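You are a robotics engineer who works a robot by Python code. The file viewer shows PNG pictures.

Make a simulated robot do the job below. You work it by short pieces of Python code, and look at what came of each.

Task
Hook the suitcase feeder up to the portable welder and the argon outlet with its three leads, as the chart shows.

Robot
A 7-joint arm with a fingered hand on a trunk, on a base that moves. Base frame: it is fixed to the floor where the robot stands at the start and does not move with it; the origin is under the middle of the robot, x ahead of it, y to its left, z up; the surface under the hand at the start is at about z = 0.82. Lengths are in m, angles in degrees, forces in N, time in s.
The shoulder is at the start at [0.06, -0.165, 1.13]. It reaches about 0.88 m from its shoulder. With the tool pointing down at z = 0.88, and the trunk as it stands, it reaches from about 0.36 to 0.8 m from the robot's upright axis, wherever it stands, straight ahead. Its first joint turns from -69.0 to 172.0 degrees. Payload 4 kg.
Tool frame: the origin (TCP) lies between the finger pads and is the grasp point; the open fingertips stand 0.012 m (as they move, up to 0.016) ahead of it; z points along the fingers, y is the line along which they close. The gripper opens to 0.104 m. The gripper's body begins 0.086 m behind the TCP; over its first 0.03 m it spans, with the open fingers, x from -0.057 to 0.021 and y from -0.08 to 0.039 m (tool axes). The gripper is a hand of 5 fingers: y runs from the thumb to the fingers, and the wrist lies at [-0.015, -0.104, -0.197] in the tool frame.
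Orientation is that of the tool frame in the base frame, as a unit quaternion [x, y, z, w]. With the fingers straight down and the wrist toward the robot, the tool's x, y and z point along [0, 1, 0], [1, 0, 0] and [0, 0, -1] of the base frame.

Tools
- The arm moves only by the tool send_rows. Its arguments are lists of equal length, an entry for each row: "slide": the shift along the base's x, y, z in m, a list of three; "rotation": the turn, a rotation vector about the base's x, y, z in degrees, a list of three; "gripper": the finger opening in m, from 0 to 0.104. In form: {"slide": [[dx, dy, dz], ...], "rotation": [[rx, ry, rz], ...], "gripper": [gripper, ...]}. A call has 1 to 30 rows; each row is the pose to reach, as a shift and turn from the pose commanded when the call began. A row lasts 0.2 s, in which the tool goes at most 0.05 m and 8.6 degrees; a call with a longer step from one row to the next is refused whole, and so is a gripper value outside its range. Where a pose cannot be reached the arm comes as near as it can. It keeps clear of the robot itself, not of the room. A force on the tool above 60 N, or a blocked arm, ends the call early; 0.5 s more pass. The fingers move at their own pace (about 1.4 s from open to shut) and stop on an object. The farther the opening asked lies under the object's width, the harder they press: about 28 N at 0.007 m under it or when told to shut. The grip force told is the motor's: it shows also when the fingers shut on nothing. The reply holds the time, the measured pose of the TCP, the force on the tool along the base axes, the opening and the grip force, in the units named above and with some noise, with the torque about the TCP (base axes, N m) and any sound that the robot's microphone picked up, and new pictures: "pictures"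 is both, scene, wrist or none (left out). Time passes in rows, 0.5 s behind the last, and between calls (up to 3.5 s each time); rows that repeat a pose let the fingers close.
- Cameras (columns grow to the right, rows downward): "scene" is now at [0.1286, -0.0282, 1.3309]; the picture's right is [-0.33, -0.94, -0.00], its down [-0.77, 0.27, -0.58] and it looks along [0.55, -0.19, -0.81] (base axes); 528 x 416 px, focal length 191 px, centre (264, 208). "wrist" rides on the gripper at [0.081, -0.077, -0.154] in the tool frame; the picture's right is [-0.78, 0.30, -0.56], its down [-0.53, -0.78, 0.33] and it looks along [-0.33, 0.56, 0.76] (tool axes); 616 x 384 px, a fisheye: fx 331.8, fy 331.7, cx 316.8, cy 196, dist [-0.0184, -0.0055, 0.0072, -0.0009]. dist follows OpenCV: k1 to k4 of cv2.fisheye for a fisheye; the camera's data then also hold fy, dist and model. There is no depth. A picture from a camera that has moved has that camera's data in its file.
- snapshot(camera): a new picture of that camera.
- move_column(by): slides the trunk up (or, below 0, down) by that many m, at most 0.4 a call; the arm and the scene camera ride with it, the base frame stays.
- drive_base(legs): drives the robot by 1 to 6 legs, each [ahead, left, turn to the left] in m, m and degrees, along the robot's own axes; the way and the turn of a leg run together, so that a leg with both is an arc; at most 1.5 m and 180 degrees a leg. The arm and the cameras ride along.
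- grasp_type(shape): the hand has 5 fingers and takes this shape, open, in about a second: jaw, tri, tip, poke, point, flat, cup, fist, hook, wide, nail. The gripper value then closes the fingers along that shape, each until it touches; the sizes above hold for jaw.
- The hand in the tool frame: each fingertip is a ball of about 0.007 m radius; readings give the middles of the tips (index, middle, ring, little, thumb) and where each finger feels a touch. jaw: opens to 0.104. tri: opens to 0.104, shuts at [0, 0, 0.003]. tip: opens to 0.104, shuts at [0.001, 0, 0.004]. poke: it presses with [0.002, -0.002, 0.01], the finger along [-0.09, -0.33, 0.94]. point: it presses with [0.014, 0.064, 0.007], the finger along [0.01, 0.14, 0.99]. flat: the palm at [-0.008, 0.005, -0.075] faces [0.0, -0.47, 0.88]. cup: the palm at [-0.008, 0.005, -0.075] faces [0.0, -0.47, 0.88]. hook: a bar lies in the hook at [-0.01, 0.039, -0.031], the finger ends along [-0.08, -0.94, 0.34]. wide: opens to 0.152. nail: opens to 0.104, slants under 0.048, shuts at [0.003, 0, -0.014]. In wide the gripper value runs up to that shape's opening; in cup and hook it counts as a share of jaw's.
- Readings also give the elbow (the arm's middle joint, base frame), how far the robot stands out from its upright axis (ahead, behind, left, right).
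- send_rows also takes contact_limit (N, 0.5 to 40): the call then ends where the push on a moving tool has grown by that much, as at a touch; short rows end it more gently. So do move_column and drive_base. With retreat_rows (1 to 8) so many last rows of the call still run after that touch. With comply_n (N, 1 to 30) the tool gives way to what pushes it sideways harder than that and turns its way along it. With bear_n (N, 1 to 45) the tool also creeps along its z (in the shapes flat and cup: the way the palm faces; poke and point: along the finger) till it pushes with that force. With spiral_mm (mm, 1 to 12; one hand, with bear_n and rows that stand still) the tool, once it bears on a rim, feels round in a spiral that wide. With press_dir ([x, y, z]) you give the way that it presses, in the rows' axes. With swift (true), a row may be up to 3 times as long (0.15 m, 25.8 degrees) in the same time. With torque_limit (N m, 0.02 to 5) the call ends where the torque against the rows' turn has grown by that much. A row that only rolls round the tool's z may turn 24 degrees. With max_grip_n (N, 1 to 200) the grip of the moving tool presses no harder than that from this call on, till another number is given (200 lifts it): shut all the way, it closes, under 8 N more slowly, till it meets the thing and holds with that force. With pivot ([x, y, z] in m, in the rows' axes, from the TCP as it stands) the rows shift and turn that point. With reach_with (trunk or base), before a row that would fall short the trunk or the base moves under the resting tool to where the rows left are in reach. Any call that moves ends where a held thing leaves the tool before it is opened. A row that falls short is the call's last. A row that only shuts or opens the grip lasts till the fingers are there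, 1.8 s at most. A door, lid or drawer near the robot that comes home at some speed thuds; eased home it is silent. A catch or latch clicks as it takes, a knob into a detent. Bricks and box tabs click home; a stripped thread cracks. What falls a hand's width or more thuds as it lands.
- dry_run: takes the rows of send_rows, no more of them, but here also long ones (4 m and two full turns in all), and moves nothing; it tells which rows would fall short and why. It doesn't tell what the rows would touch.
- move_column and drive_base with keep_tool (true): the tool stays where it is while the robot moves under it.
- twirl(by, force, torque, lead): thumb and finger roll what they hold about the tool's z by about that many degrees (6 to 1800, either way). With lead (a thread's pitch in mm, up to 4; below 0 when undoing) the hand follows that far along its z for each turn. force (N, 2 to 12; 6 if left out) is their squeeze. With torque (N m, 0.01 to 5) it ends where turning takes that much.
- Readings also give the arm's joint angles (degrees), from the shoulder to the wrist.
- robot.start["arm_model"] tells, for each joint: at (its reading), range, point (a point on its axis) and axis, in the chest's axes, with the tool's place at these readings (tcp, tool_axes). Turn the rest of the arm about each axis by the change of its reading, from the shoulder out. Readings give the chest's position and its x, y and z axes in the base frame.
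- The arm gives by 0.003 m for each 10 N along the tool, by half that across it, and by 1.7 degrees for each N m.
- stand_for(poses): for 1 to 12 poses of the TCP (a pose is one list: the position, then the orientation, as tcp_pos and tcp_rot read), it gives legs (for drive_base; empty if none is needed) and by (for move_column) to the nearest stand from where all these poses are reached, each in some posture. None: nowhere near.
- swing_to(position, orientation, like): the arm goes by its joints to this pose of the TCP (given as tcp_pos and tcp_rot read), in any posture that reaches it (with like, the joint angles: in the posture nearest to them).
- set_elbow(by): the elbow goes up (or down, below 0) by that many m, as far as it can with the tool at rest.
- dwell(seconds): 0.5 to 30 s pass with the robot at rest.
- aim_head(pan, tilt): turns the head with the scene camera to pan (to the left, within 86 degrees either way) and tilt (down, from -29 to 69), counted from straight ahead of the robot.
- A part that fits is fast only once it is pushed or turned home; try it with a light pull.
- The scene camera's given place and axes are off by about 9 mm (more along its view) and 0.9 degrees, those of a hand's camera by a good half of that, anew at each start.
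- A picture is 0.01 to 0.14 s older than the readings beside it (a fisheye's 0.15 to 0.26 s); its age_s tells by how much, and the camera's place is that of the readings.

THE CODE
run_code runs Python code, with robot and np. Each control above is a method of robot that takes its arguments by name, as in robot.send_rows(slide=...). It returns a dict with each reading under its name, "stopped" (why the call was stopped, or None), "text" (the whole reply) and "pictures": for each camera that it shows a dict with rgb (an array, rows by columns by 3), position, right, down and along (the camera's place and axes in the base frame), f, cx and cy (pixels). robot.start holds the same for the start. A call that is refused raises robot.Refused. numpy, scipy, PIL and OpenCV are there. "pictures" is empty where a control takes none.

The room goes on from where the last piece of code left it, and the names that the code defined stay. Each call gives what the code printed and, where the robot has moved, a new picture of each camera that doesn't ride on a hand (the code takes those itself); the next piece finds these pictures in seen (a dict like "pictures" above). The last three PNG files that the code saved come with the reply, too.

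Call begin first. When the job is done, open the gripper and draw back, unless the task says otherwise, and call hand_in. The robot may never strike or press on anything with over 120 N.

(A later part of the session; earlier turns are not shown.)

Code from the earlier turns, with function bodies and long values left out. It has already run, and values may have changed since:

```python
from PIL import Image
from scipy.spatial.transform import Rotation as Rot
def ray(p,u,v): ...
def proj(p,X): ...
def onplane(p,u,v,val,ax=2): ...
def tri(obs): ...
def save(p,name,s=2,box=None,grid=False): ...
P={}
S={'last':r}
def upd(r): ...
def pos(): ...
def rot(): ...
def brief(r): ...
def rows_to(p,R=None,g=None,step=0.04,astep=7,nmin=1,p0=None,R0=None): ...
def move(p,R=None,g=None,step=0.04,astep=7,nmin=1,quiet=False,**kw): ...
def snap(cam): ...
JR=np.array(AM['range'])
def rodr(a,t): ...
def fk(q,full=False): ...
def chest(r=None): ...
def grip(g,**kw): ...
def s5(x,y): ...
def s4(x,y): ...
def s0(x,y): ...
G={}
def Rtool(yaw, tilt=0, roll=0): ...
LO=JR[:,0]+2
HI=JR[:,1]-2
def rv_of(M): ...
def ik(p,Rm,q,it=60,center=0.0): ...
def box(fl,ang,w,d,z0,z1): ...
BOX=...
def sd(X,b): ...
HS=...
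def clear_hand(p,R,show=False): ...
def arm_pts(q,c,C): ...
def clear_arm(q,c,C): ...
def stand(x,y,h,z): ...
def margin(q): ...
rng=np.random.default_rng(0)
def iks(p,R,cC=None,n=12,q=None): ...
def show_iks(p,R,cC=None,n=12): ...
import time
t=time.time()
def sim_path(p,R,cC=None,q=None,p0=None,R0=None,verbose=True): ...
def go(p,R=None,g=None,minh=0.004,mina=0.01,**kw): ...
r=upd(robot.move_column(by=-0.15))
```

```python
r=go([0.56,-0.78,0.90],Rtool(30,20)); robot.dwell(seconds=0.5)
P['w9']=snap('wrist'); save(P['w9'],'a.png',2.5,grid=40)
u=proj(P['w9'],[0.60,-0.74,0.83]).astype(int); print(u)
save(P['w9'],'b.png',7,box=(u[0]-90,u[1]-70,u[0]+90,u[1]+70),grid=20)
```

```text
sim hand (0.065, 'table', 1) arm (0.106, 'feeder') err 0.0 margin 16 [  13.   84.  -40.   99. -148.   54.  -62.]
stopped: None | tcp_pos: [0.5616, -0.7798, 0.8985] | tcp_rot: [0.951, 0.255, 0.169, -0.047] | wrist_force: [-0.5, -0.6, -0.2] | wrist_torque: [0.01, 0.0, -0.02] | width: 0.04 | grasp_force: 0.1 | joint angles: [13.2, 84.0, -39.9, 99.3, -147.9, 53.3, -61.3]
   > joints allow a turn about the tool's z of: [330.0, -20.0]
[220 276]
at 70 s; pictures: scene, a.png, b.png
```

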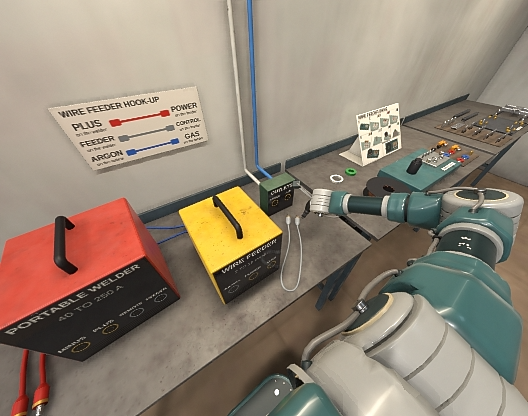

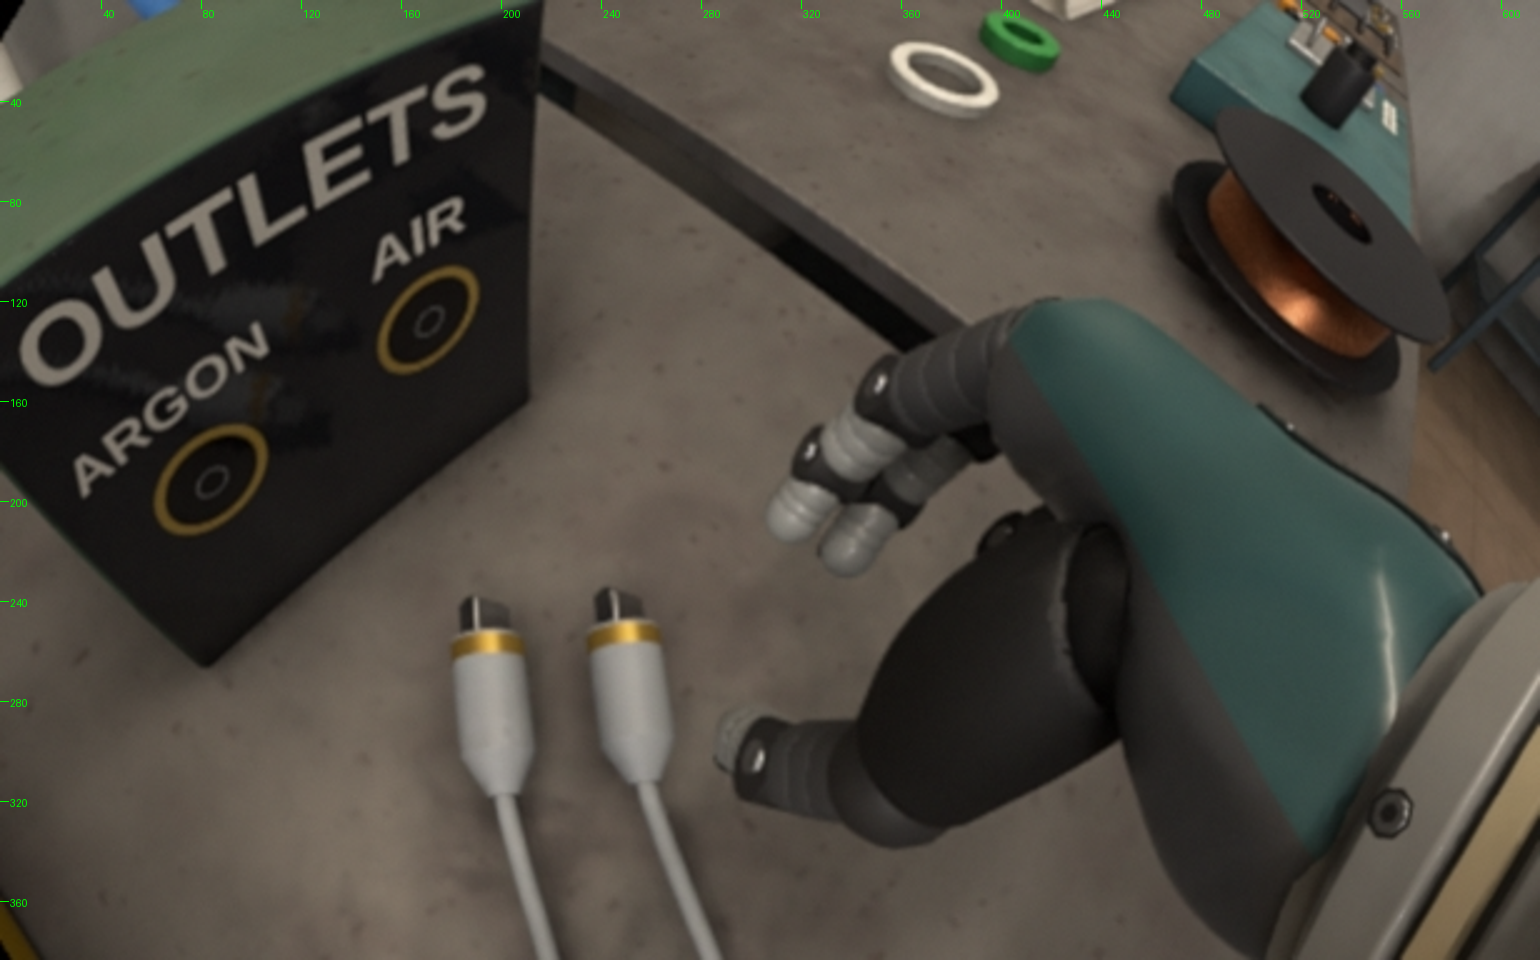

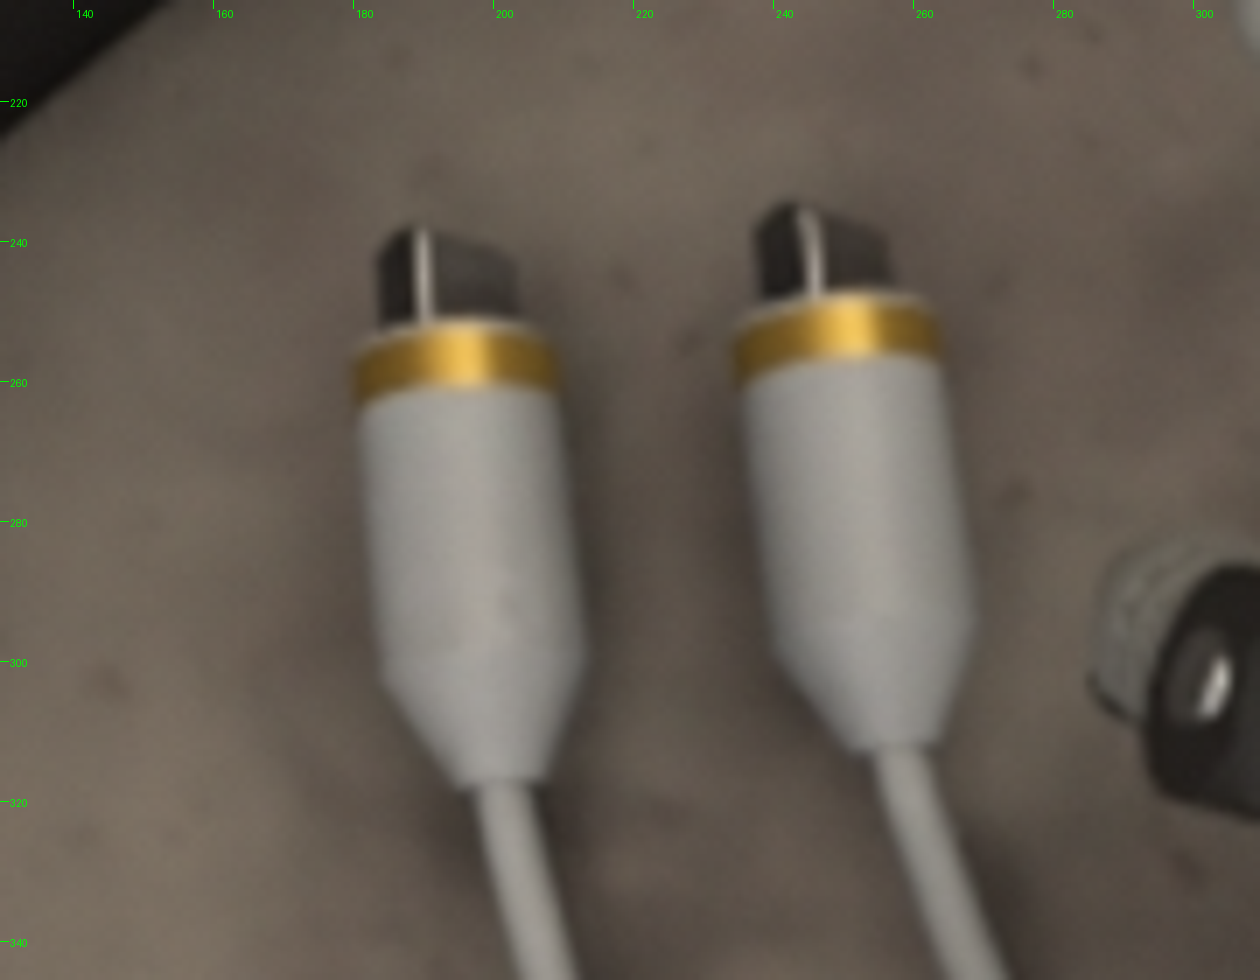

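```python
def wsnap(name=None,wait=True):
    if wait: upd(robot.dwell(seconds=0.5))
    p=snap('wrist'); p['tcp']=pos(); p['rot']=rot(); p['base']=S['last']['robot x, y, heading']
    if name: P[name]=p
    return p
def crop(p,X,hw=60,hh=50,s=5,gain=1.0):
    u=np.round(proj(p,X)).astype(int); b=(u[0]-hw,u[1]-hh,u[0]+hw,u[1]+hh)
    im=Image.fromarray(np.clip(255*(p['rgb']/255.)**(1/gain),0,255).astype(np.uint8)).crop(b).resize((2*hw*s,2*hh*s),Image.BICUBIC)
    from PIL import ImageDraw
    d=ImageDraw.Draw(im); g=20
    for x in range((b[0]//g+1)*g,b[2],g):
        X_=(x-b[0]+.5)*s; d.line([(X_,0),(X_,8)],fill=(0,255,0)); d.text((X_+2,8),str(x),fill=(0,255,0))
    for y in range((b[1]//g+1)*g,b[3],g):
        Y=(y-b[1]+.5)*s; d.line([(0,Y),(8,Y)],fill=(0,255,0)); d.text((10,Y-4),str(y),fill=(0,255,0))
    return np.array(im)
def sheet(ims,name,cols=2):
    ims=list(ims)
    while len(ims)%cols: ims.append(np.zeros_like(ims[0]))
    Image.fromarray(np.vstack([np.hstack(ims[i:i+cols]) for i in range(0,len(ims),cols)])).save(name)
wsnap('w9')
r=go([0.60,-0.76,0.88],Rtool(30,50),quiet=True); wsnap('w10')
r=go([0.57,-0.78,0.90],Rtool(70,20),quiet=True); wsnap('w11')
r=go([0.56,-0.80,0.90],Rtool(95,15,15),quiet=True); wsnap('w12'); brief(r)
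sheet([P[k]['rgb'] for k in ['w9','w10','w11','w12']],'a.png')
sheet([crop(P[k],[0.612,-0.745,0.83],gain=1.3) for k in ['w9','w10','w11','w12']],'b.png')
```

```text
sim hand (0.043, 'table', 1) arm (0.107, 'feeder') err 0.0 margin 2 [ -10.   34.   21.   92. -160.   37.  -99.]
sim hand (0.046, 'table', 1) arm (0.127, 'feeder') err 0.0 margin 7 [  -8.   85.  -19.   86. -101.   23. -138.]
sim hand (0.061, 'table', 1) arm (0.201, 'outlet') err 0.0876 margin 2 [  -4.   77.   -4.   75.  -96.   56. -170.]
Traceback (most recent call last):
  File "code16", line 24, in <module>
    r=go([0.56,-0.80,0.90],Rtool(95,15,15),quiet=True); wsnap('w12'); brief(r)
  File "code14", line 17, in go
    if not t.startswith('every row'): raise Exception(t)
                                      ^^^^^^^^^^^^^^^^^^
Exception: would fall short: row 2 (row 2: joint 7 at its end (1 is at the shoulder); short by 0.011 m and 14.0 degrees; another posture of the arm reaches the last pose; with reach_with the robot looks for a place from which the rows are in reach)
fingertips at the last pose, as now bent (base frame): [[0.583, -0.787, 0.893], [0.583, -0.804, 0.888], [0.566, -0.836, 0.948], [0.567, -0.85, 0.952], [0.53, -0.8, 0.905]]
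at 76 s; pictures: scene
```

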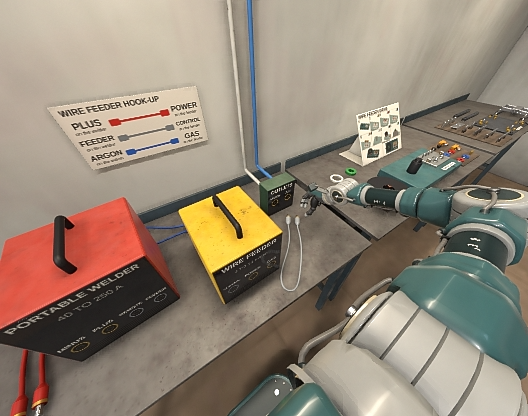

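```python
r=go([0.55,-0.76,0.89],Rtool(0,20),quiet=True); wsnap('w12'); brief(r)
sheet([P[k]['rgb'] for k in ['w9','w10','w11','w12']],'a.png')
sheet([crop(P[k],[0.612,-0.745,0.83],gain=1.3) for k in ['w9','w10','w11','w12']],'b.png')
```

```text
sim hand (0.037, 'feeder', 20) arm (0.039, 'feeder') err 0.0 margin 12 [  32.   73.  -53.   99. -149.   84.  -39.]
stopped: None | tcp_pos: [0.5478, -0.758, 0.8912] | tcp_rot: [0.986, 0.002, 0.169, 0.002] | wrist_force: [0.7, -0.4, 0.8] | wrist_torque: [0.02, -0.02, 0.04] | width: 0.04 | grasp_force: 0.0 | joint angles: [10.7, 63.1, -22.0, 100.1, -159.1, 91.4, -51.5]
   > joints allow a turn about the tool's z of: [290.0, -30.0]
at 80 s; pictures: scene, a.png, b.png
```

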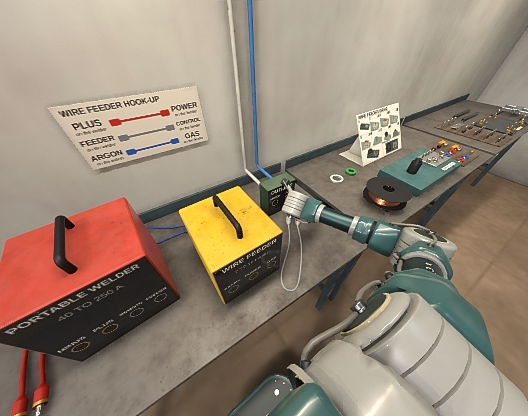

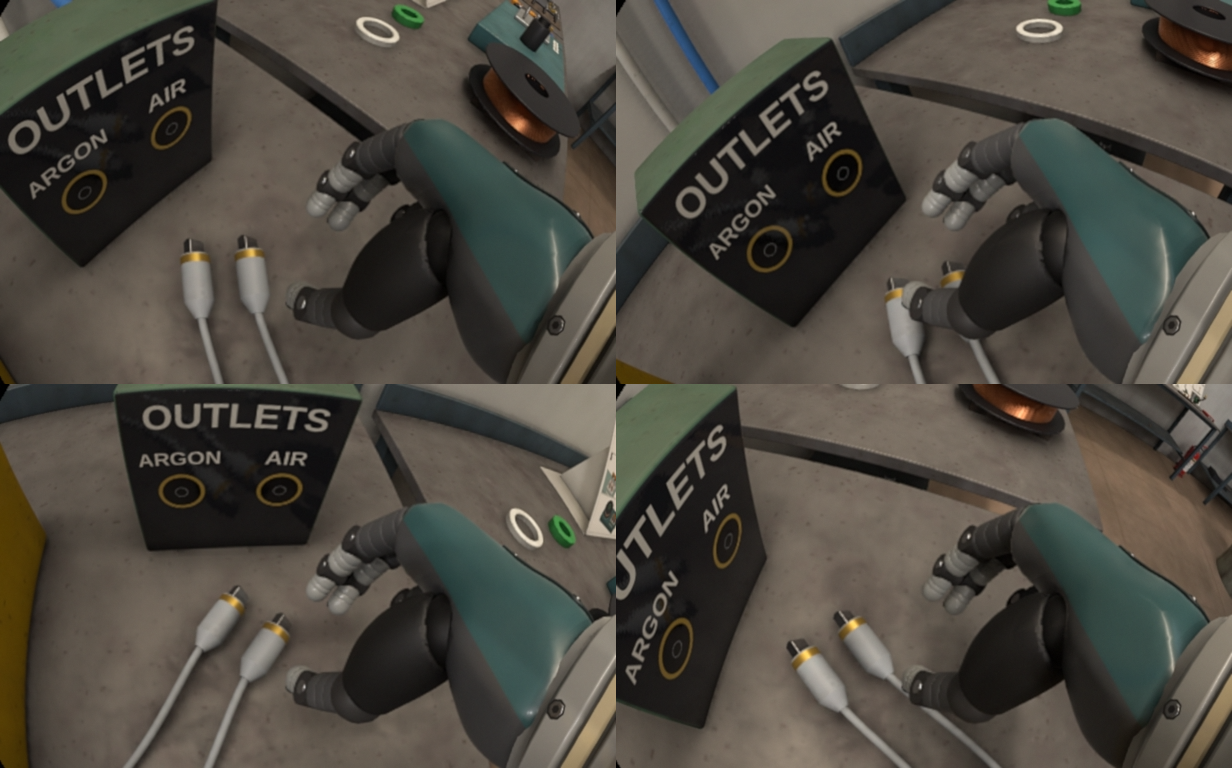

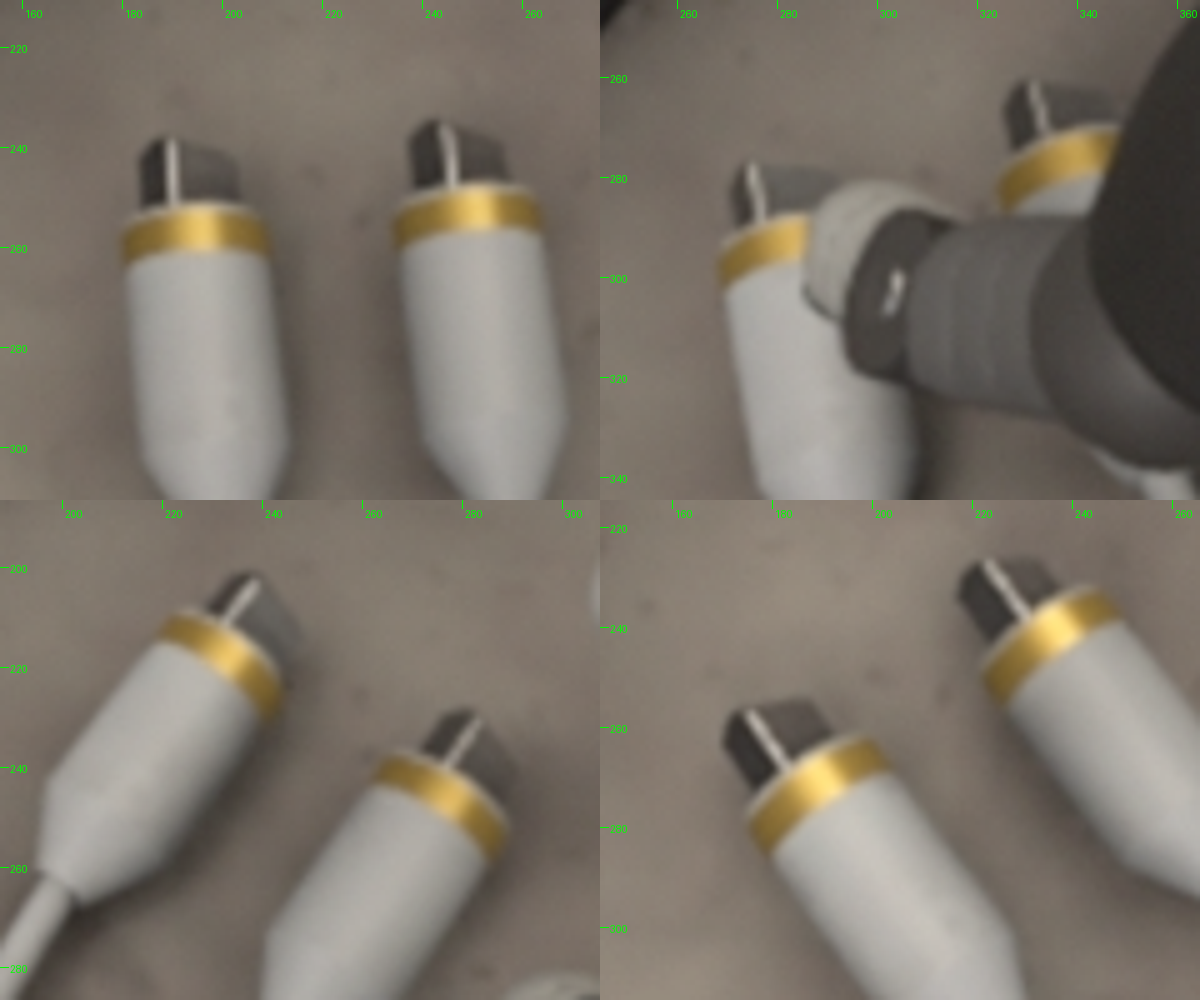

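```python
for k in ['w9','w10','w11','w12']: print(k,P[k]['position'])
r=go([0.55,-0.80,1.0],Rtool(40,30),quiet=True)
r=upd(robot.drive_base(legs=[[-0.25,0,0]])); brief(r); print(r['robot x, y, heading'],r['chest position'])
show_iks([0.33,-0.52,0.87],Rtool(50,50))
```

```text
w9 [ 0.5434 -0.7027  1.0705]
w10 [ 0.5031 -0.7262  1.043 ]
w11 [ 0.5091 -0.7345  1.0734]
w12 [ 0.572  -0.6806  1.0635]
sim hand (0.053, 'feeder', 20) arm (0.056, 'feeder') err 0.0 margin 12 [  18.  106.  -50.  105. -140.   27.  -58.]
stopped: None | tcp_pos: [0.3014, -0.8548, 0.9968] | tcp_rot: [0.908, 0.328, 0.244, -0.089] | wrist_force: [0.5, -0.2, 0.4] | wrist_torque: [0.01, 0.01, 0.03] | width: 0.04 | grasp_force: 0.0 | joint angles: [-1.3, 112.8, -39.1, 105.5, -151.3, 21.5, -37.5]
[-0.2671, -0.4193, 12.2] [-0.2661, -0.4253, 1.2578]
hand {'table': (0.033, 1), 'feeder': (0.043, 0), 'hF': (0.173, 5)}
   [ 24.  58. -58. 108. -11. -50. 148.] margin 24 elbow [-0.03 -0.83  1.08] (0.164, 'table')
   [ -4.  11.   4. 108.   4. -46.  72.] margin 34 elbow [-0.16 -0.64  0.92] (0.164, 'table')
at 84 s; pictures: scene
```

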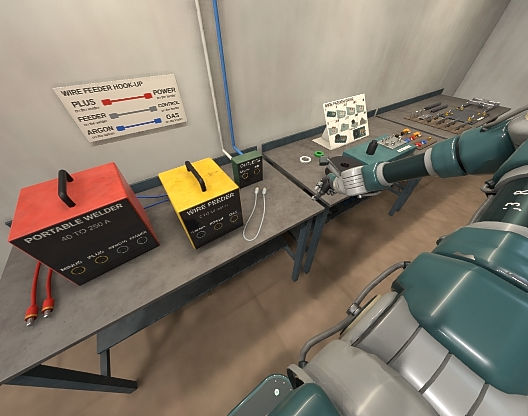

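```python
for p_,R_ in [([0.33,-0.45,0.87],Rtool(12,35)),([0.33,-0.45,0.87],Rtool(40,40)),([0.33,-0.45,0.87],Rtool(60,50,-20)),([0.33,-0.45,0.87],Rtool(12,45,-30)),([0.33,-0.45,0.87],Rtool(12,45,30))]:
    show_iks(p_,R_); sim_path(p_,R_)
```

```text
hand {'table': (0.034, 1), 'feeder': (0.039, 0), 'hF': (0.133, 21)}
   [  84.   25. -124.   95. -137.   90.   10.] margin 23 elbow [ 0.16 -0.63  1.21] (0.13, 'feeder')
   [ 14.  -4. -16.  95. -45. -88. 111.] margin 19 elbow [-0.08 -0.52  0.93] (0.13, 'feeder')
   [ 13.  -9. -11.  95. 130.  84. -73.] margin 14 elbow [-0.1  -0.5   0.93] (0.13, 'feeder')
   [  27.   19.  -44.   95.  -19. -103.  135.] margin 12 elbow [ 0.   -0.63  0.97] (0.13, 'feeder')
   [  89.   21. -132.   95.   48.  -86. -166.] margin 6 elbow [ 0.16 -0.61  1.24] (0.13, 'feeder')
sim hand (0.034, 'table', 1) arm (0.13, 'feeder') err 0.0 margin 2 [  82.   26. -121.   95. -139.   92.    8.]
hand {'feeder': (0.031, 0), 'table': (0.033, 1), 'hF': (0.144, 5)}
   [  89.   34. -137.  106. -162.   72.    7.] margin 2 elbow [ 0.15 -0.68  1.24] (0.167, 'table')
   [  93.   30. -142.  106.   20.  -70. -169.] margin 3 elbow [ 0.15 -0.67  1.25] (0.167, 'table')
   [  6.   9. -14. 106. -22. -68.  94.] margin 32 elbow [-0.11 -0.61  0.92] (0.167, 'table')
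   [  4.   2.  -8. 106. 156.  65. -94.] margin 8 elbow [-0.13 -0.57  0.92] (0.167, 'table')
sim hand (0.031, 'feeder', 0) arm (0.167, 'table') err 0.0122 margin 2 [  89.   34. -137.  106. -162.   72.    7.]
hand {'feeder': (0.03, 0), 'table': (0.032, 2), 'hF': (0.137, 5)}
   [  -3.  -13.   13.  103. -162.   26. -162.] margin 2 elbow [-0.19 -0.5   0.92] (0.138, 'table')
   [  82.   37. -144.  103.  -22.  -75. -170.] margin 2 elbow [ 0.13 -0.71  1.2 ] (0.138, 'table')
   [ 31.  50. -73. 103. 144.  55. -29.] margin 20 elbow [ 0.   -0.79  1.06] (0.138, 'table')
   [ 12.  42. -46. 103. 143.  45. -46.] margin 21 elbow [-0.06 -0.77  1.  ] (0.138, 'table')
   [ 10.  40. -41. 103. -37. -43. 130.] margin 41 elbow [-0.07 -0.76  0.99] (0.138, 'table')
sim hand (0.03, 'feeder', 0) arm (0.138, 'table') err 0.0318 margin 2 [  -3.  -13.   13.  103. -162.   26. -162.]
hand {'table': (0.029, 2), 'feeder': (0.039, 0), 'hF': (0.153, 5)}
   [  80.    6. -141.   82. -139.  108.   14.] margin 6 elbow [ 0.15 -0.53  1.18] (0.09, 'table')
   [ 11.  -3. -27.  82. -76. -83. 123.] margin 20 elbow [-0.1  -0.53  0.93] (0.09, 'table')
   [ 10.  -5. -24.  82. 102.  81. -57.] margin 18 elbow [-0.11 -0.52  0.93] (0.09, 'table')
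sim hand (0.029, 'table', 2) arm (0.09, 'table') err 0.0243 margin 2 [  80.    6. -140.   82. -139.  108.   13.]
hand {'table': (0.024, 1), 'feeder': (0.039, 0), 'hF': (0.129, 21)}
   [  70.   44. -105.  105. -153.   72.   18.] margin 11 elbow [ 0.11 -0.74  1.17] (0.152, 'feeder')
   [  9.  -0.  -7. 105. -17. -80. 121.] margin 23 elbow [-0.11 -0.55  0.92] (0.152, 'feeder')
sim hand (0.024, 'table', 1) arm (0.152, 'feeder') err 0.0 margin 5 [  61.   45.  -92.  105. -156.   76.   11.]
at 84 s; pictures: none, as the robot has not moved
```

```python
r=upd(robot.move_column(by=0.14))
r=go([0.27,-0.70,1.22],Rtool(30,40))
Rt=Rtool(30,45); pt=[0.27,-0.55,1.2]
c,C=chest(); qq,e=ik(C.T@(np.array(pt)-c),C.T@Rt.as_matrix(),[30,20,-30,110,-10,-80,110],center=0.3); print(qq,e)
r=upd(robot.swing_to(position=pt,orientation=list(Rt.as_quat()),like=list(qq))); brief(r); print(r['elbow'])
```

```text
sim hand (0.253, 'feeder', 2) arm (0.403, 'feeder') err 0.0 margin 10 [  36.   98.  -47.  134. -147.   67.  -37.]
stopped: None | tcp_pos: [0.2681, -0.6985, 1.2202] | tcp_rot: [0.907, 0.244, 0.332, -0.087] | wrist_force: [-0.5, -0.5, -0.6] | wrist_torque: [-0.03, -0.02, -0.02] | width: 0.04 | grasp_force: 0.1 | joint angles: [11.0, 106.0, -27.6, 134.8, -148.2, 62.2, -28.0]
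   > joints allow a turn about the tool's z of: [320.0, -10.0]
[ 10.5702   8.7427   0.2421 137.5538 -16.9876 -97.8689  79.6441] 5.234976350448464e-07
stopped: None | tcp_pos: [0.2706, -0.5489, 1.2024] | tcp_rot: [0.893, 0.237, 0.369, -0.1] | wrist_force: [0.0, 0.1, -0.4] | wrist_torque: [0.02, -0.05, 0.02] | width: 0.04 | grasp_force: 0.1 | joint angles: [28.6, 57.2, -36.4, 138.1, 10.4, -101.7, 134.2]
[-0.0113, -0.8196, 1.2372]
at 92 s; pictures: scene
```

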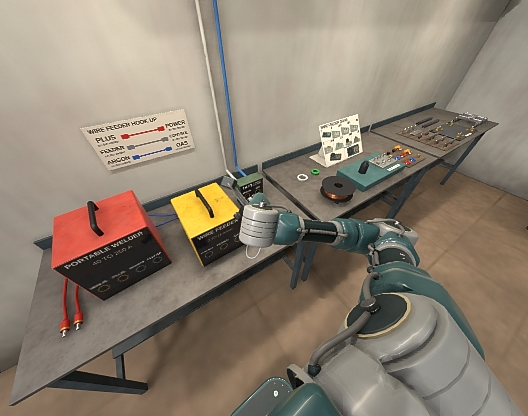

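```python
r=go([0.30,-0.50,1.02],Rtool(40,45),quiet=True)
r=upd(robot.move_column(by=-0.12)); brief(r)
r=go([0.345,-0.47,0.865],Rtool(55,55)); wsnap('f1')
r=go([0.335,-0.45,0.87],Rtool(20,45)); wsnap('f2')
r=go([0.33,-0.52,0.87],Rtool(70,50,-15)); wsnap('f3')
r=go([0.35,-0.55,0.875],Rtool(35,60,15)); wsnap('f4')
sheet([P[k]['rgb'] for k in ['f1','f2','f3','f4']],'a.png')
sheet([crop(P[k],G['CONTROL'],gain=1.8) for k in ['f1','f2','f3','f4']],'b.png')
sheet([crop(P[k],G['POWER'],gain=1.8) for k in ['f1','f2','f3','f4']],'c.png')
```

```text
sim hand (0.07, 'feeder', 0) arm (0.247, 'feeder') err 0.0 margin 8 [ -1.  25. -18. 115. -16. -65. 108.]
stopped: None | tcp_pos: [0.2995, -0.5016, 0.8971] | tcp_rot: [0.869, 0.316, 0.359, -0.129] | wrist_force: [0.5, 0.1, 0.3] | wrist_torque: [0.01, -0.02, -0.01] | width: 0.04 | grasp_force: 0.1 | joint angles: [18.2, 48.9, -50.3, 114.6, -10.7, -71.7, 140.1]
sim hand (0.018, 'feeder', 0) arm (0.136, 'table') err 0.0 margin 33 [  6.  34. -27.  98. -10. -35. 118.]
stopped: None | tcp_pos: [0.344, -0.4723, 0.8633] | tcp_rot: [0.786, 0.41, 0.411, -0.212] | wrist_force: [-0.6, 0.1, 0.0] | wrist_torque: [0.0, -0.04, 0.03] | width: 0.04 | grasp_force: 0.0 | joint angles: [17.9, 46.9, -49.8, 98.6, -19.0, -39.7, 144.8]
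   > joints allow a turn about the tool's z of: [160.0, -30.0]
sim hand (0.021, 'feeder', 0) arm (0.141, 'table') err 0.0 margin 25 [  8.   2. -19.  97. -43. -73. 119.]
stopped: None | tcp_pos: [0.3356, -0.4477, 0.8695] | tcp_rot: [0.909, 0.163, 0.378, -0.069] | wrist_force: [0.2, 0.3, -0.5] | wrist_torque: [-0.01, -0.02, 0.0] | width: 0.04 | grasp_force: 0.0 | joint angles: [23.1, 25.6, -49.0, 97.6, -21.7, -88.5, 143.6]
   > joints allow a turn about the tool's z of: [110.0, -200.0]
sim hand (0.031, 'feeder', 0) arm (0.144, 'table') err 0.0 margin 35 [ -2.  41. -20.  98.  -5. -16.  98.]
stopped: None | tcp_pos: [0.3313, -0.5224, 0.8697] | tcp_rot: [0.704, 0.561, 0.412, -0.144] | wrist_force: [-0.1, -0.2, -0.1] | wrist_torque: [-0.01, -0.03, 0.0] | width: 0.04 | grasp_force: 0.1 | joint angles: [14.1, 56.7, -49.3, 97.7, -40.6, -24.5, 152.5]
   > joints allow a turn about the tool's z of: [140.0, -10.0]
sim hand (0.025, 'table', 11) arm (0.145, 'table') err 0.0 margin 31 [ -2.  19.  -1. 102.  -2. -44. 108.]
stopped: None | tcp_pos: [0.3497, -0.5479, 0.8758] | tcp_rot: [0.839, 0.198, 0.436, -0.258] | wrist_force: [-0.1, -0.3, -0.2] | wrist_torque: [0.02, 0.02, 0.02] | width: 0.04 | grasp_force: 0.0 | joint angles: [6.9, 45.9, -31.7, 102.7, -8.2, -47.8, 150.0]
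   > joints allow a turn about the tool's z of: [140.0, -40.0]
at 105 s; pictures: scene, a.png, b.png, c.png
```

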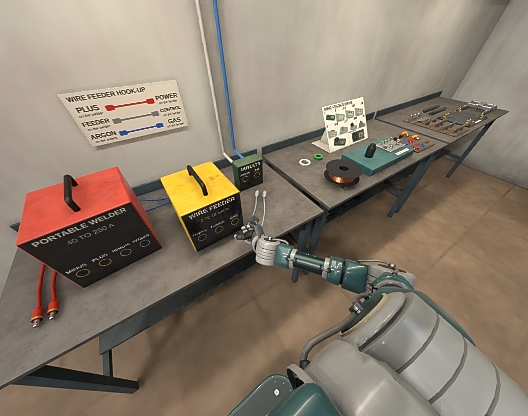

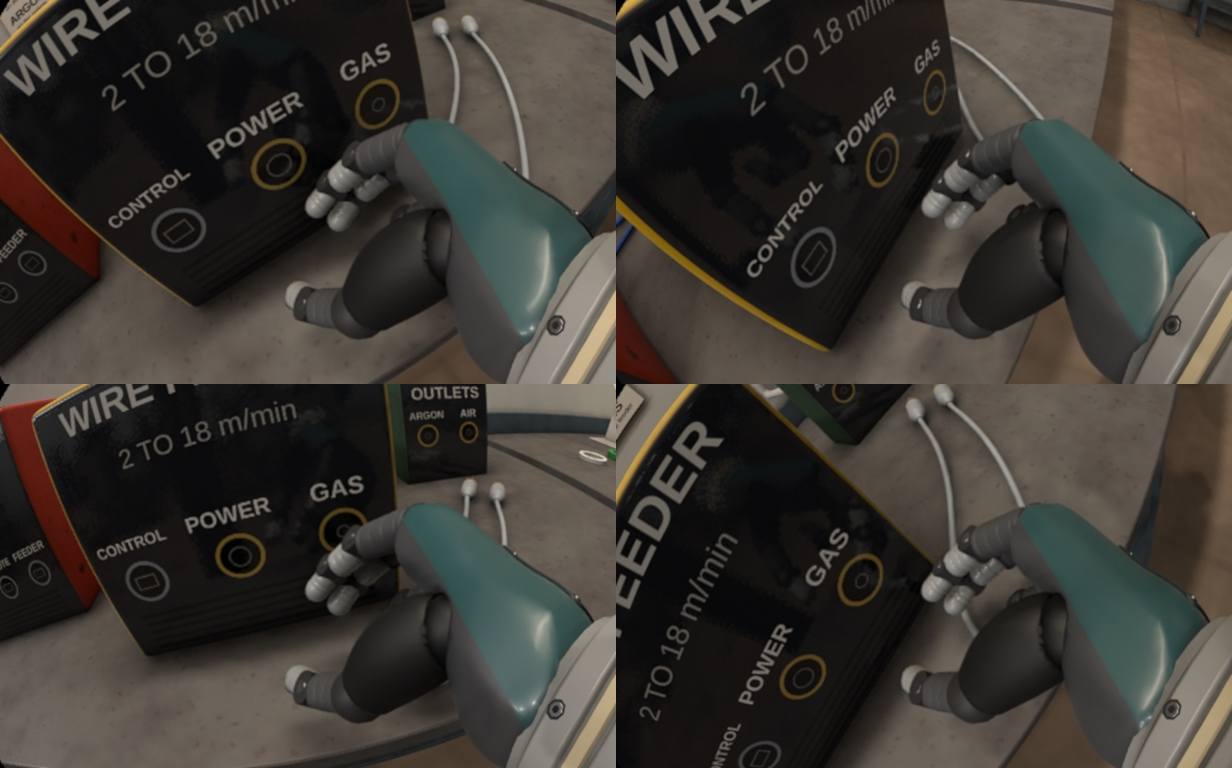

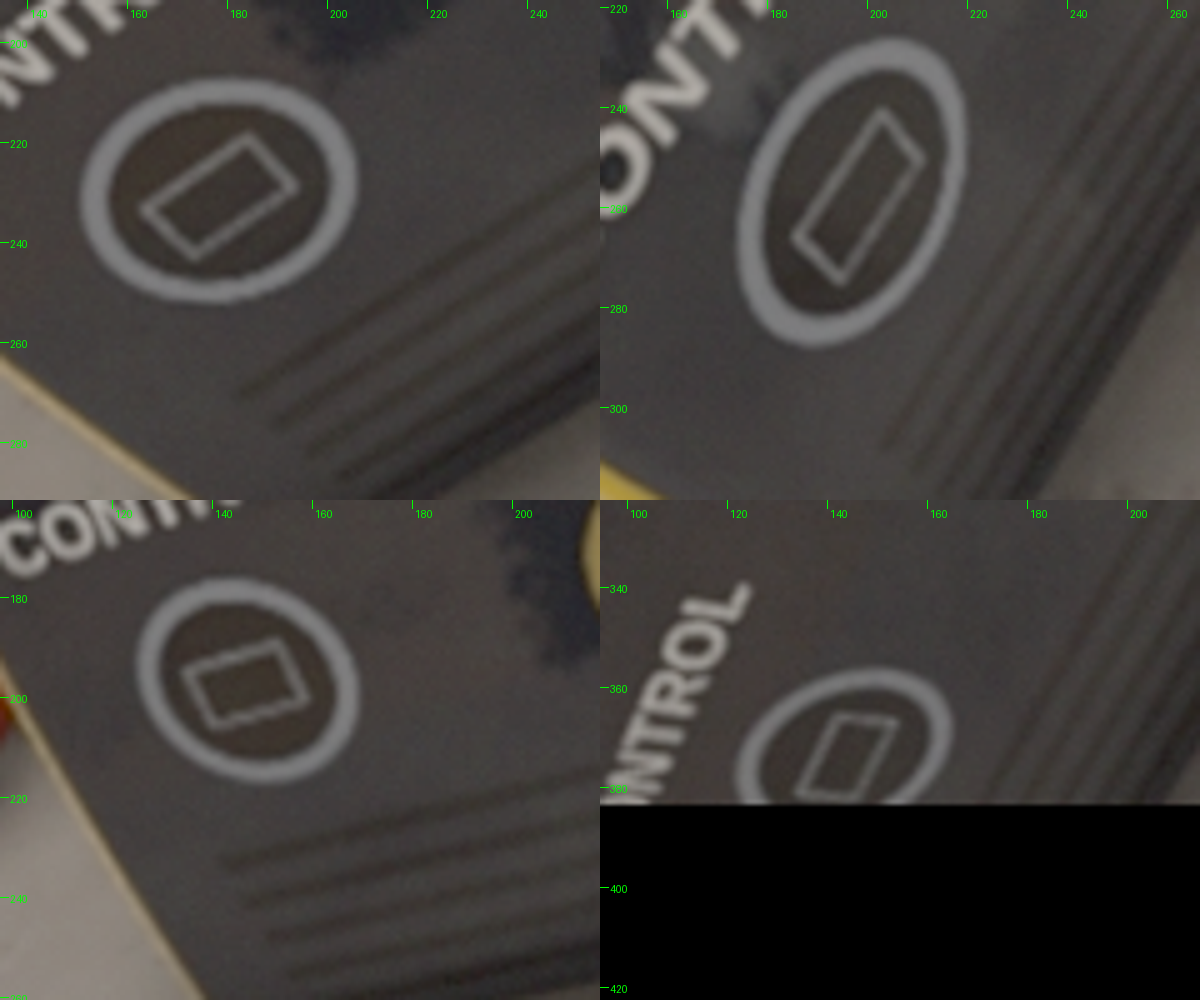

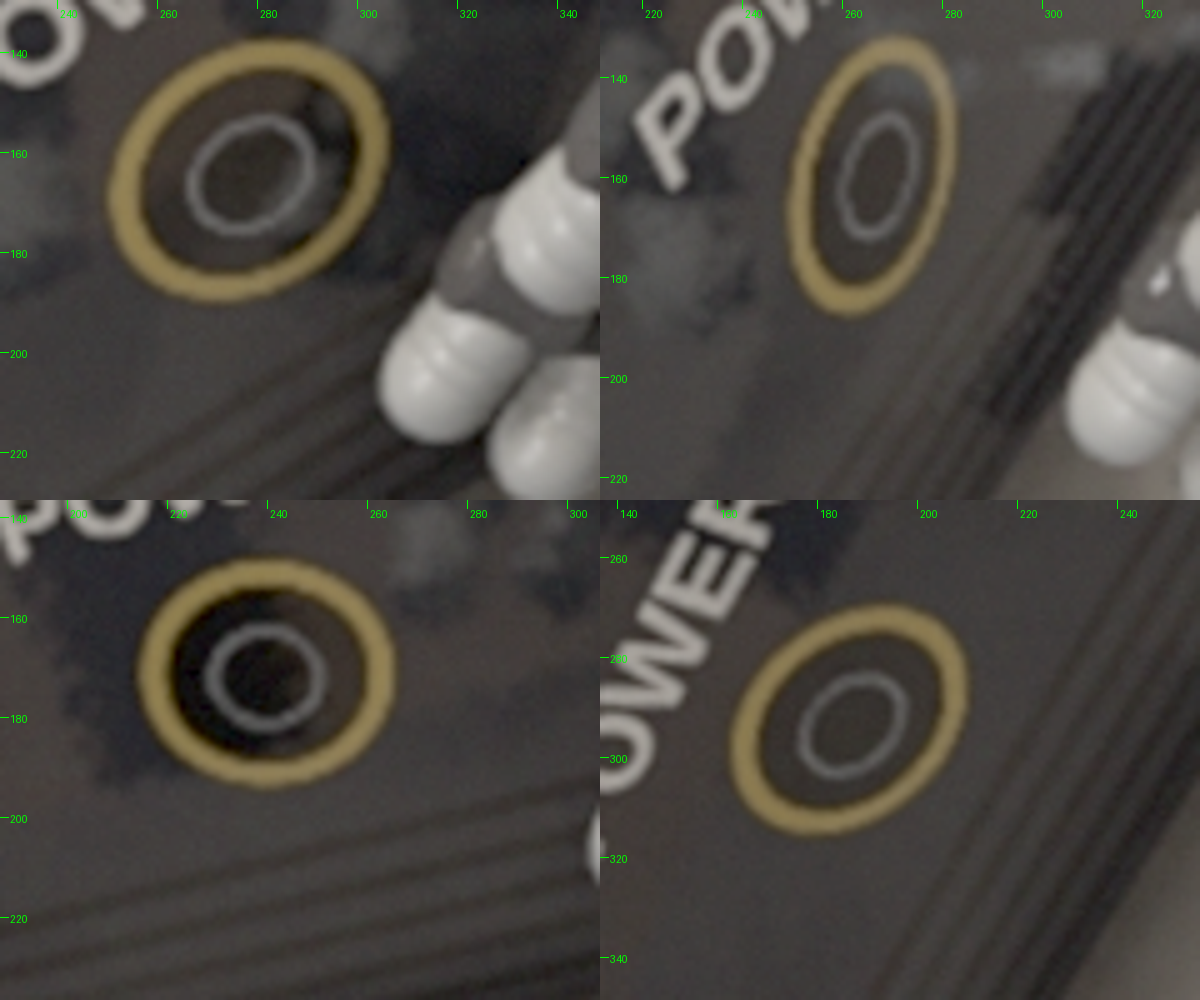

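```python
r=go([0.31,-0.42,0.89],Rtool(40,45),quiet=True)
r=upd(robot.drive_base(legs=[[0,0.33,0]])); print(r['robot x, y, heading'],r['tcp_pos'])
r=go([0.385,-0.19,0.87],Rtool(55,55),quiet=True); wsnap('g1')
r=go([0.345,-0.10,0.87],Rtool(25,50),quiet=True); wsnap('g2')
r=go([0.36,-0.17,0.87],Rtool(70,50,-15),quiet=True); wsnap('g3')
r=go([0.385,-0.22,0.88],Rtool(35,60,15),quiet=True); wsnap('g4'); brief(r)
sheet([P[k]['rgb'] for k in ['g1','g2','g3','g4']],'a.png')
sheet([crop(P[k],G['FEEDER'],gain=1.8) for k in ['g1','g2','g3','g4']],'b.png')
```

```text
sim hand (0.032, 'table', 11) arm (0.163, 'table') err 0.0 margin 35 [  4.  12. -22. 108. -26. -66. 106.]
[-0.3368, -0.1007, 11.7] [0.2435, -0.1033, 0.8901]
sim hand (0.028, 'welder', 0) arm (0.1, 'table') err 0.0 margin 39 [ 21.  31. -24.  77.  11. -26.  96.]
sim hand (0.033, 'table', 1) arm (0.106, 'table') err 0.0 margin 25 [ 18.   2. -19.  81. -41. -61. 122.]
sim hand (0.032, 'table', 1) arm (0.09, 'table') err 0.0 margin 39 [ 20.  37. -33.  78.   3. -13.  93.]
sim hand (0.03, 'table', 11) arm (0.094, 'table') err 0.0 margin 41 [ 16.  18.  -6.  82.   1. -41. 106.]
stopped: None | tcp_pos: [0.383, -0.2217, 0.8792] | tcp_rot: [0.84, 0.196, 0.439, -0.252] | wrist_force: [-0.2, -0.1, -0.2] | wrist_torque: [-0.04, -0.04, -0.02] | width: 0.04 | grasp_force: 0.0 | joint angles: [25.4, 39.5, -38.9, 82.7, -0.9, -42.0, 143.3]
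   > joints allow a turn about the tool's z of: [150.0, -40.0]
at 119 s; pictures: scene, a.png, b.png
```

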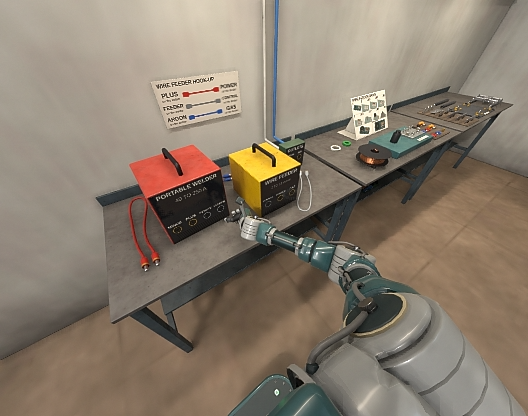

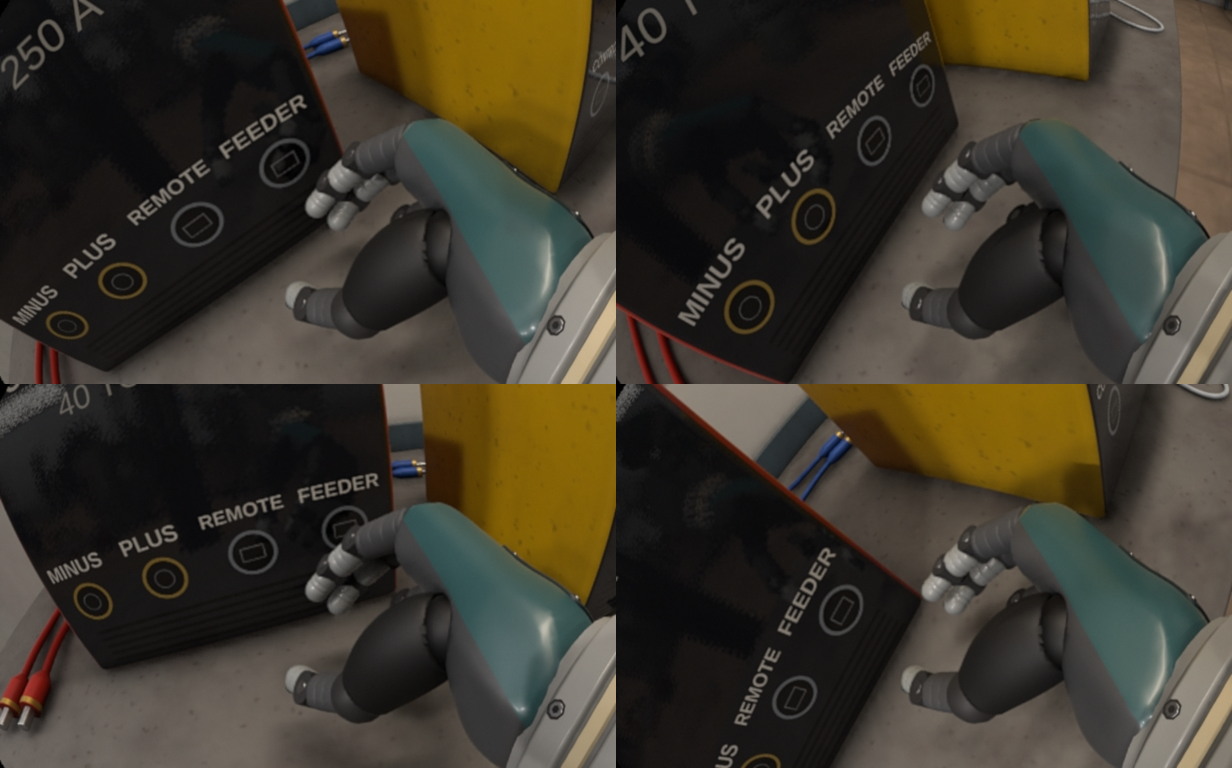

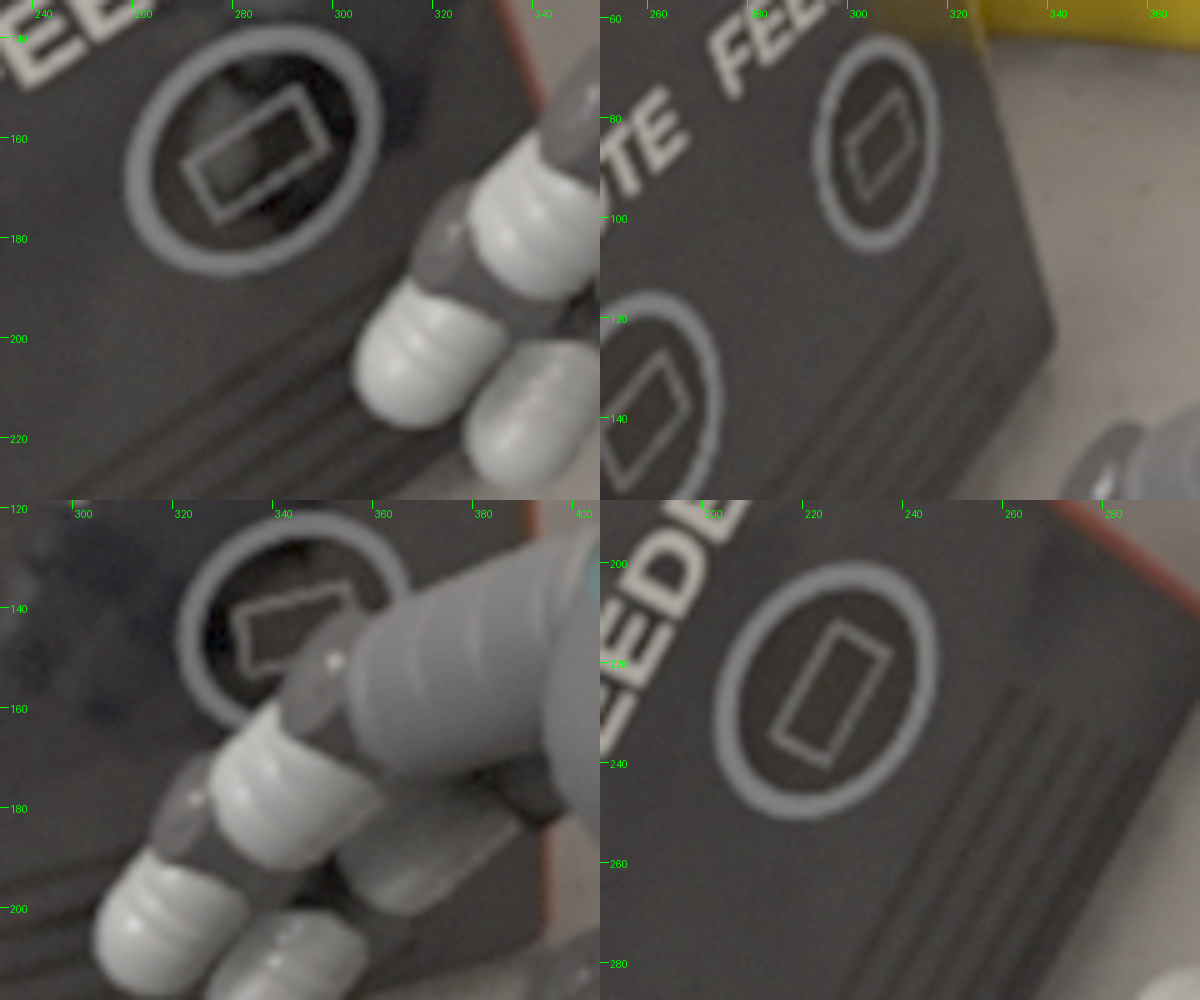

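```python
from scipy.optimize import least_squares, minimize
from scipy.ndimage import map_coordinates, gaussian_filter
HE=np.zeros(6)
def cor(p,he=None):
    he=HE if he is None else he
    R=np.array([p['right'],p['down'],p['along']]).T
    R=Rot.from_matrix(R).as_matrix()
    R2=R@Rot.from_rotvec(he[3:6]).as_matrix()
    q=dict(p); q['position']=p['position']+R@he[:3]; q['right'],q['down'],q['along']=R2.T
    return q
def axes(ang):
    a=np.radians(ang); return np.array([np.cos(a),np.sin(a),0]),np.array([-np.sin(a),np.cos(a),0]),np.array([0,0,1.])
ANG={'MINUS':15,'PLUS':15,'REMOTE':15,'FEEDER':15,'CONTROL':11.5,'POWER':11.5,'GAS':11.5,'ARGON':11,'AIR':11}
def samp(img,uv): return map_coordinates(img,[uv[...,1],uv[...,0]],order=1,mode='nearest')
def find_ring(p,X,ang,search=0.012):
    n,v,z=axes(ang); g=p['rgb'].astype(float)[...,:2].mean(-1)
    th=np.linspace(0,2*np.pi,60,endpoint=False); circ=np.outer(np.cos(th),v)+np.outer(np.sin(th),z)
    def prof(c,r):
        f=lambda rr: samp(g,proj(p,c[...,None,:]+rr*circ))
        return f(r)-0.5*(f(r-0.0025)+f(r+0.0025))
    gs=np.arange(-search,search+1e-9,0.0007); A,B=np.meshgrid(gs,gs); cs=X+A.reshape(-1,1)*v+B.reshape(-1,1)*z
    sc=np.clip(prof(cs,0.0143),-10,45).mean(-1); c0=cs[sc.argmax()]
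    # radial peak positions, robust circle fit
    for it in range(2):
        rs=np.linspace(0.0115,0.0175,41); I=np.array([samp(g,proj(p,c0+rr*circ)) for rr in rs])
        w=np.clip(I-(I.max(0)+np.maximum(I[0],I[-1]))/2,0,None); ok=(I.max(0)-np.maximum(I[0],I[-1])>20)
        uv=proj(p,c0+0.0175*circ); ok&=(uv[:,0]>1)&(uv[:,0]<614)&(uv[:,1]>1)&(uv[:,1]<382)
        if ok.sum()<15: return None
        rp=(w*rs[:,None]).sum(0)/np.maximum(w.sum(0),1e-6)
        f=lambda x:(rp-x[0]-x[1]*np.cos(th)-x[2]*np.sin(th))[ok]*1000
        s=least_squares(f,[0.0143,0,0],loss='soft_l1',f_scale=0.15,x_scale=0.001); c0=c0+s.x[1]*v+s.x[2]*z
    return proj(p,c0),s.x[0],ok.mean(),np.median(np.abs(s.fun))
OBS=[]
for names,views in [(['ARGON','AIR'],['w9','w10','w11','w12','f3']),(['CONTROL','POWER','GAS'],['f1','f2','f3','f4']),(['MINUS','PLUS','REMOTE','FEEDER'],['g1','g2','g3','g4'])]:
    for k in views:
        for nm in names:
            u=proj(P[k],G[nm])
            if not(10<u[0]<600 and 10<u[1]<375): continue
            o=find_ring(P[k],G[nm],ANG[nm])
            if o is None: continue
            print(k,nm,o[0].round(1),np.round(o[1:],4))
            if o[2]>0.85 and o[3]<0.3: OBS.append((k,nm,o[0]))
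```

```text
w9 ARGON [ 84.7 192. ] [0.0157 0.7333 0.1212]
w9 AIR [170.7 128. ] [0.0158 0.6167 0.0517]
w10 ARGON [154.  249.1] [0.0159 0.6667 0.0422]
w10 AIR [226.8 172.7] [0.0161 0.6167 0.054 ]
w11 ARGON [181.4 107.5] [0.0156 0.8333 0.1228]
w11 AIR [279.2 106.1] [0.0158 0.75   0.0863]
w12 ARGON [ 59.8 264.7] [0.0159 0.5833 0.0708]
w12 AIR [110.9 156.8] [0.0161 0.5167 0.0462]
f1 CONTROL [178.6 230.8] [0.0159 0.7167 0.0325]
f1 POWER [278.8 164.5] [0.0157 1.     0.032 ]
f1 GAS [377.9 104.2] [0.0157 1.     0.0521]
f2 POWER [267.1 159.7] [0.0158 0.75   0.0672]
f2 GAS [318.7  92.2] [0.0157 0.4333 0.0621]
f3 CONTROL [146.8 197.4] [0.0159 0.6833 0.0295]
f3 POWER [240.  171.9] [0.0157 1.     0.0387]
f3 GAS [343.3 146.8] [0.0158 0.6167 0.0302]
f4 POWER [187.1 293.3] [0.0158 0.9667 0.0357]
f4 GAS [245.  196.1] [0.0158 1.     0.0683]
g1 REMOTE [203.2 234.4] [0.0141 0.2833 0.3712]
g2 REMOTE [263.8 149.5] [0.0144 0.3    0.5867]
g3 REMOTE [255.1 179.4] [0.0143 0.3    0.5208]
g4 REMOTE [188.3 316.6] [0.0142 0.3    0.5554]
g4 FEEDER [235.  230.3] [0.0144 0.3    0.4275]
at 119 s; pictures: none, as the robot has not moved
```

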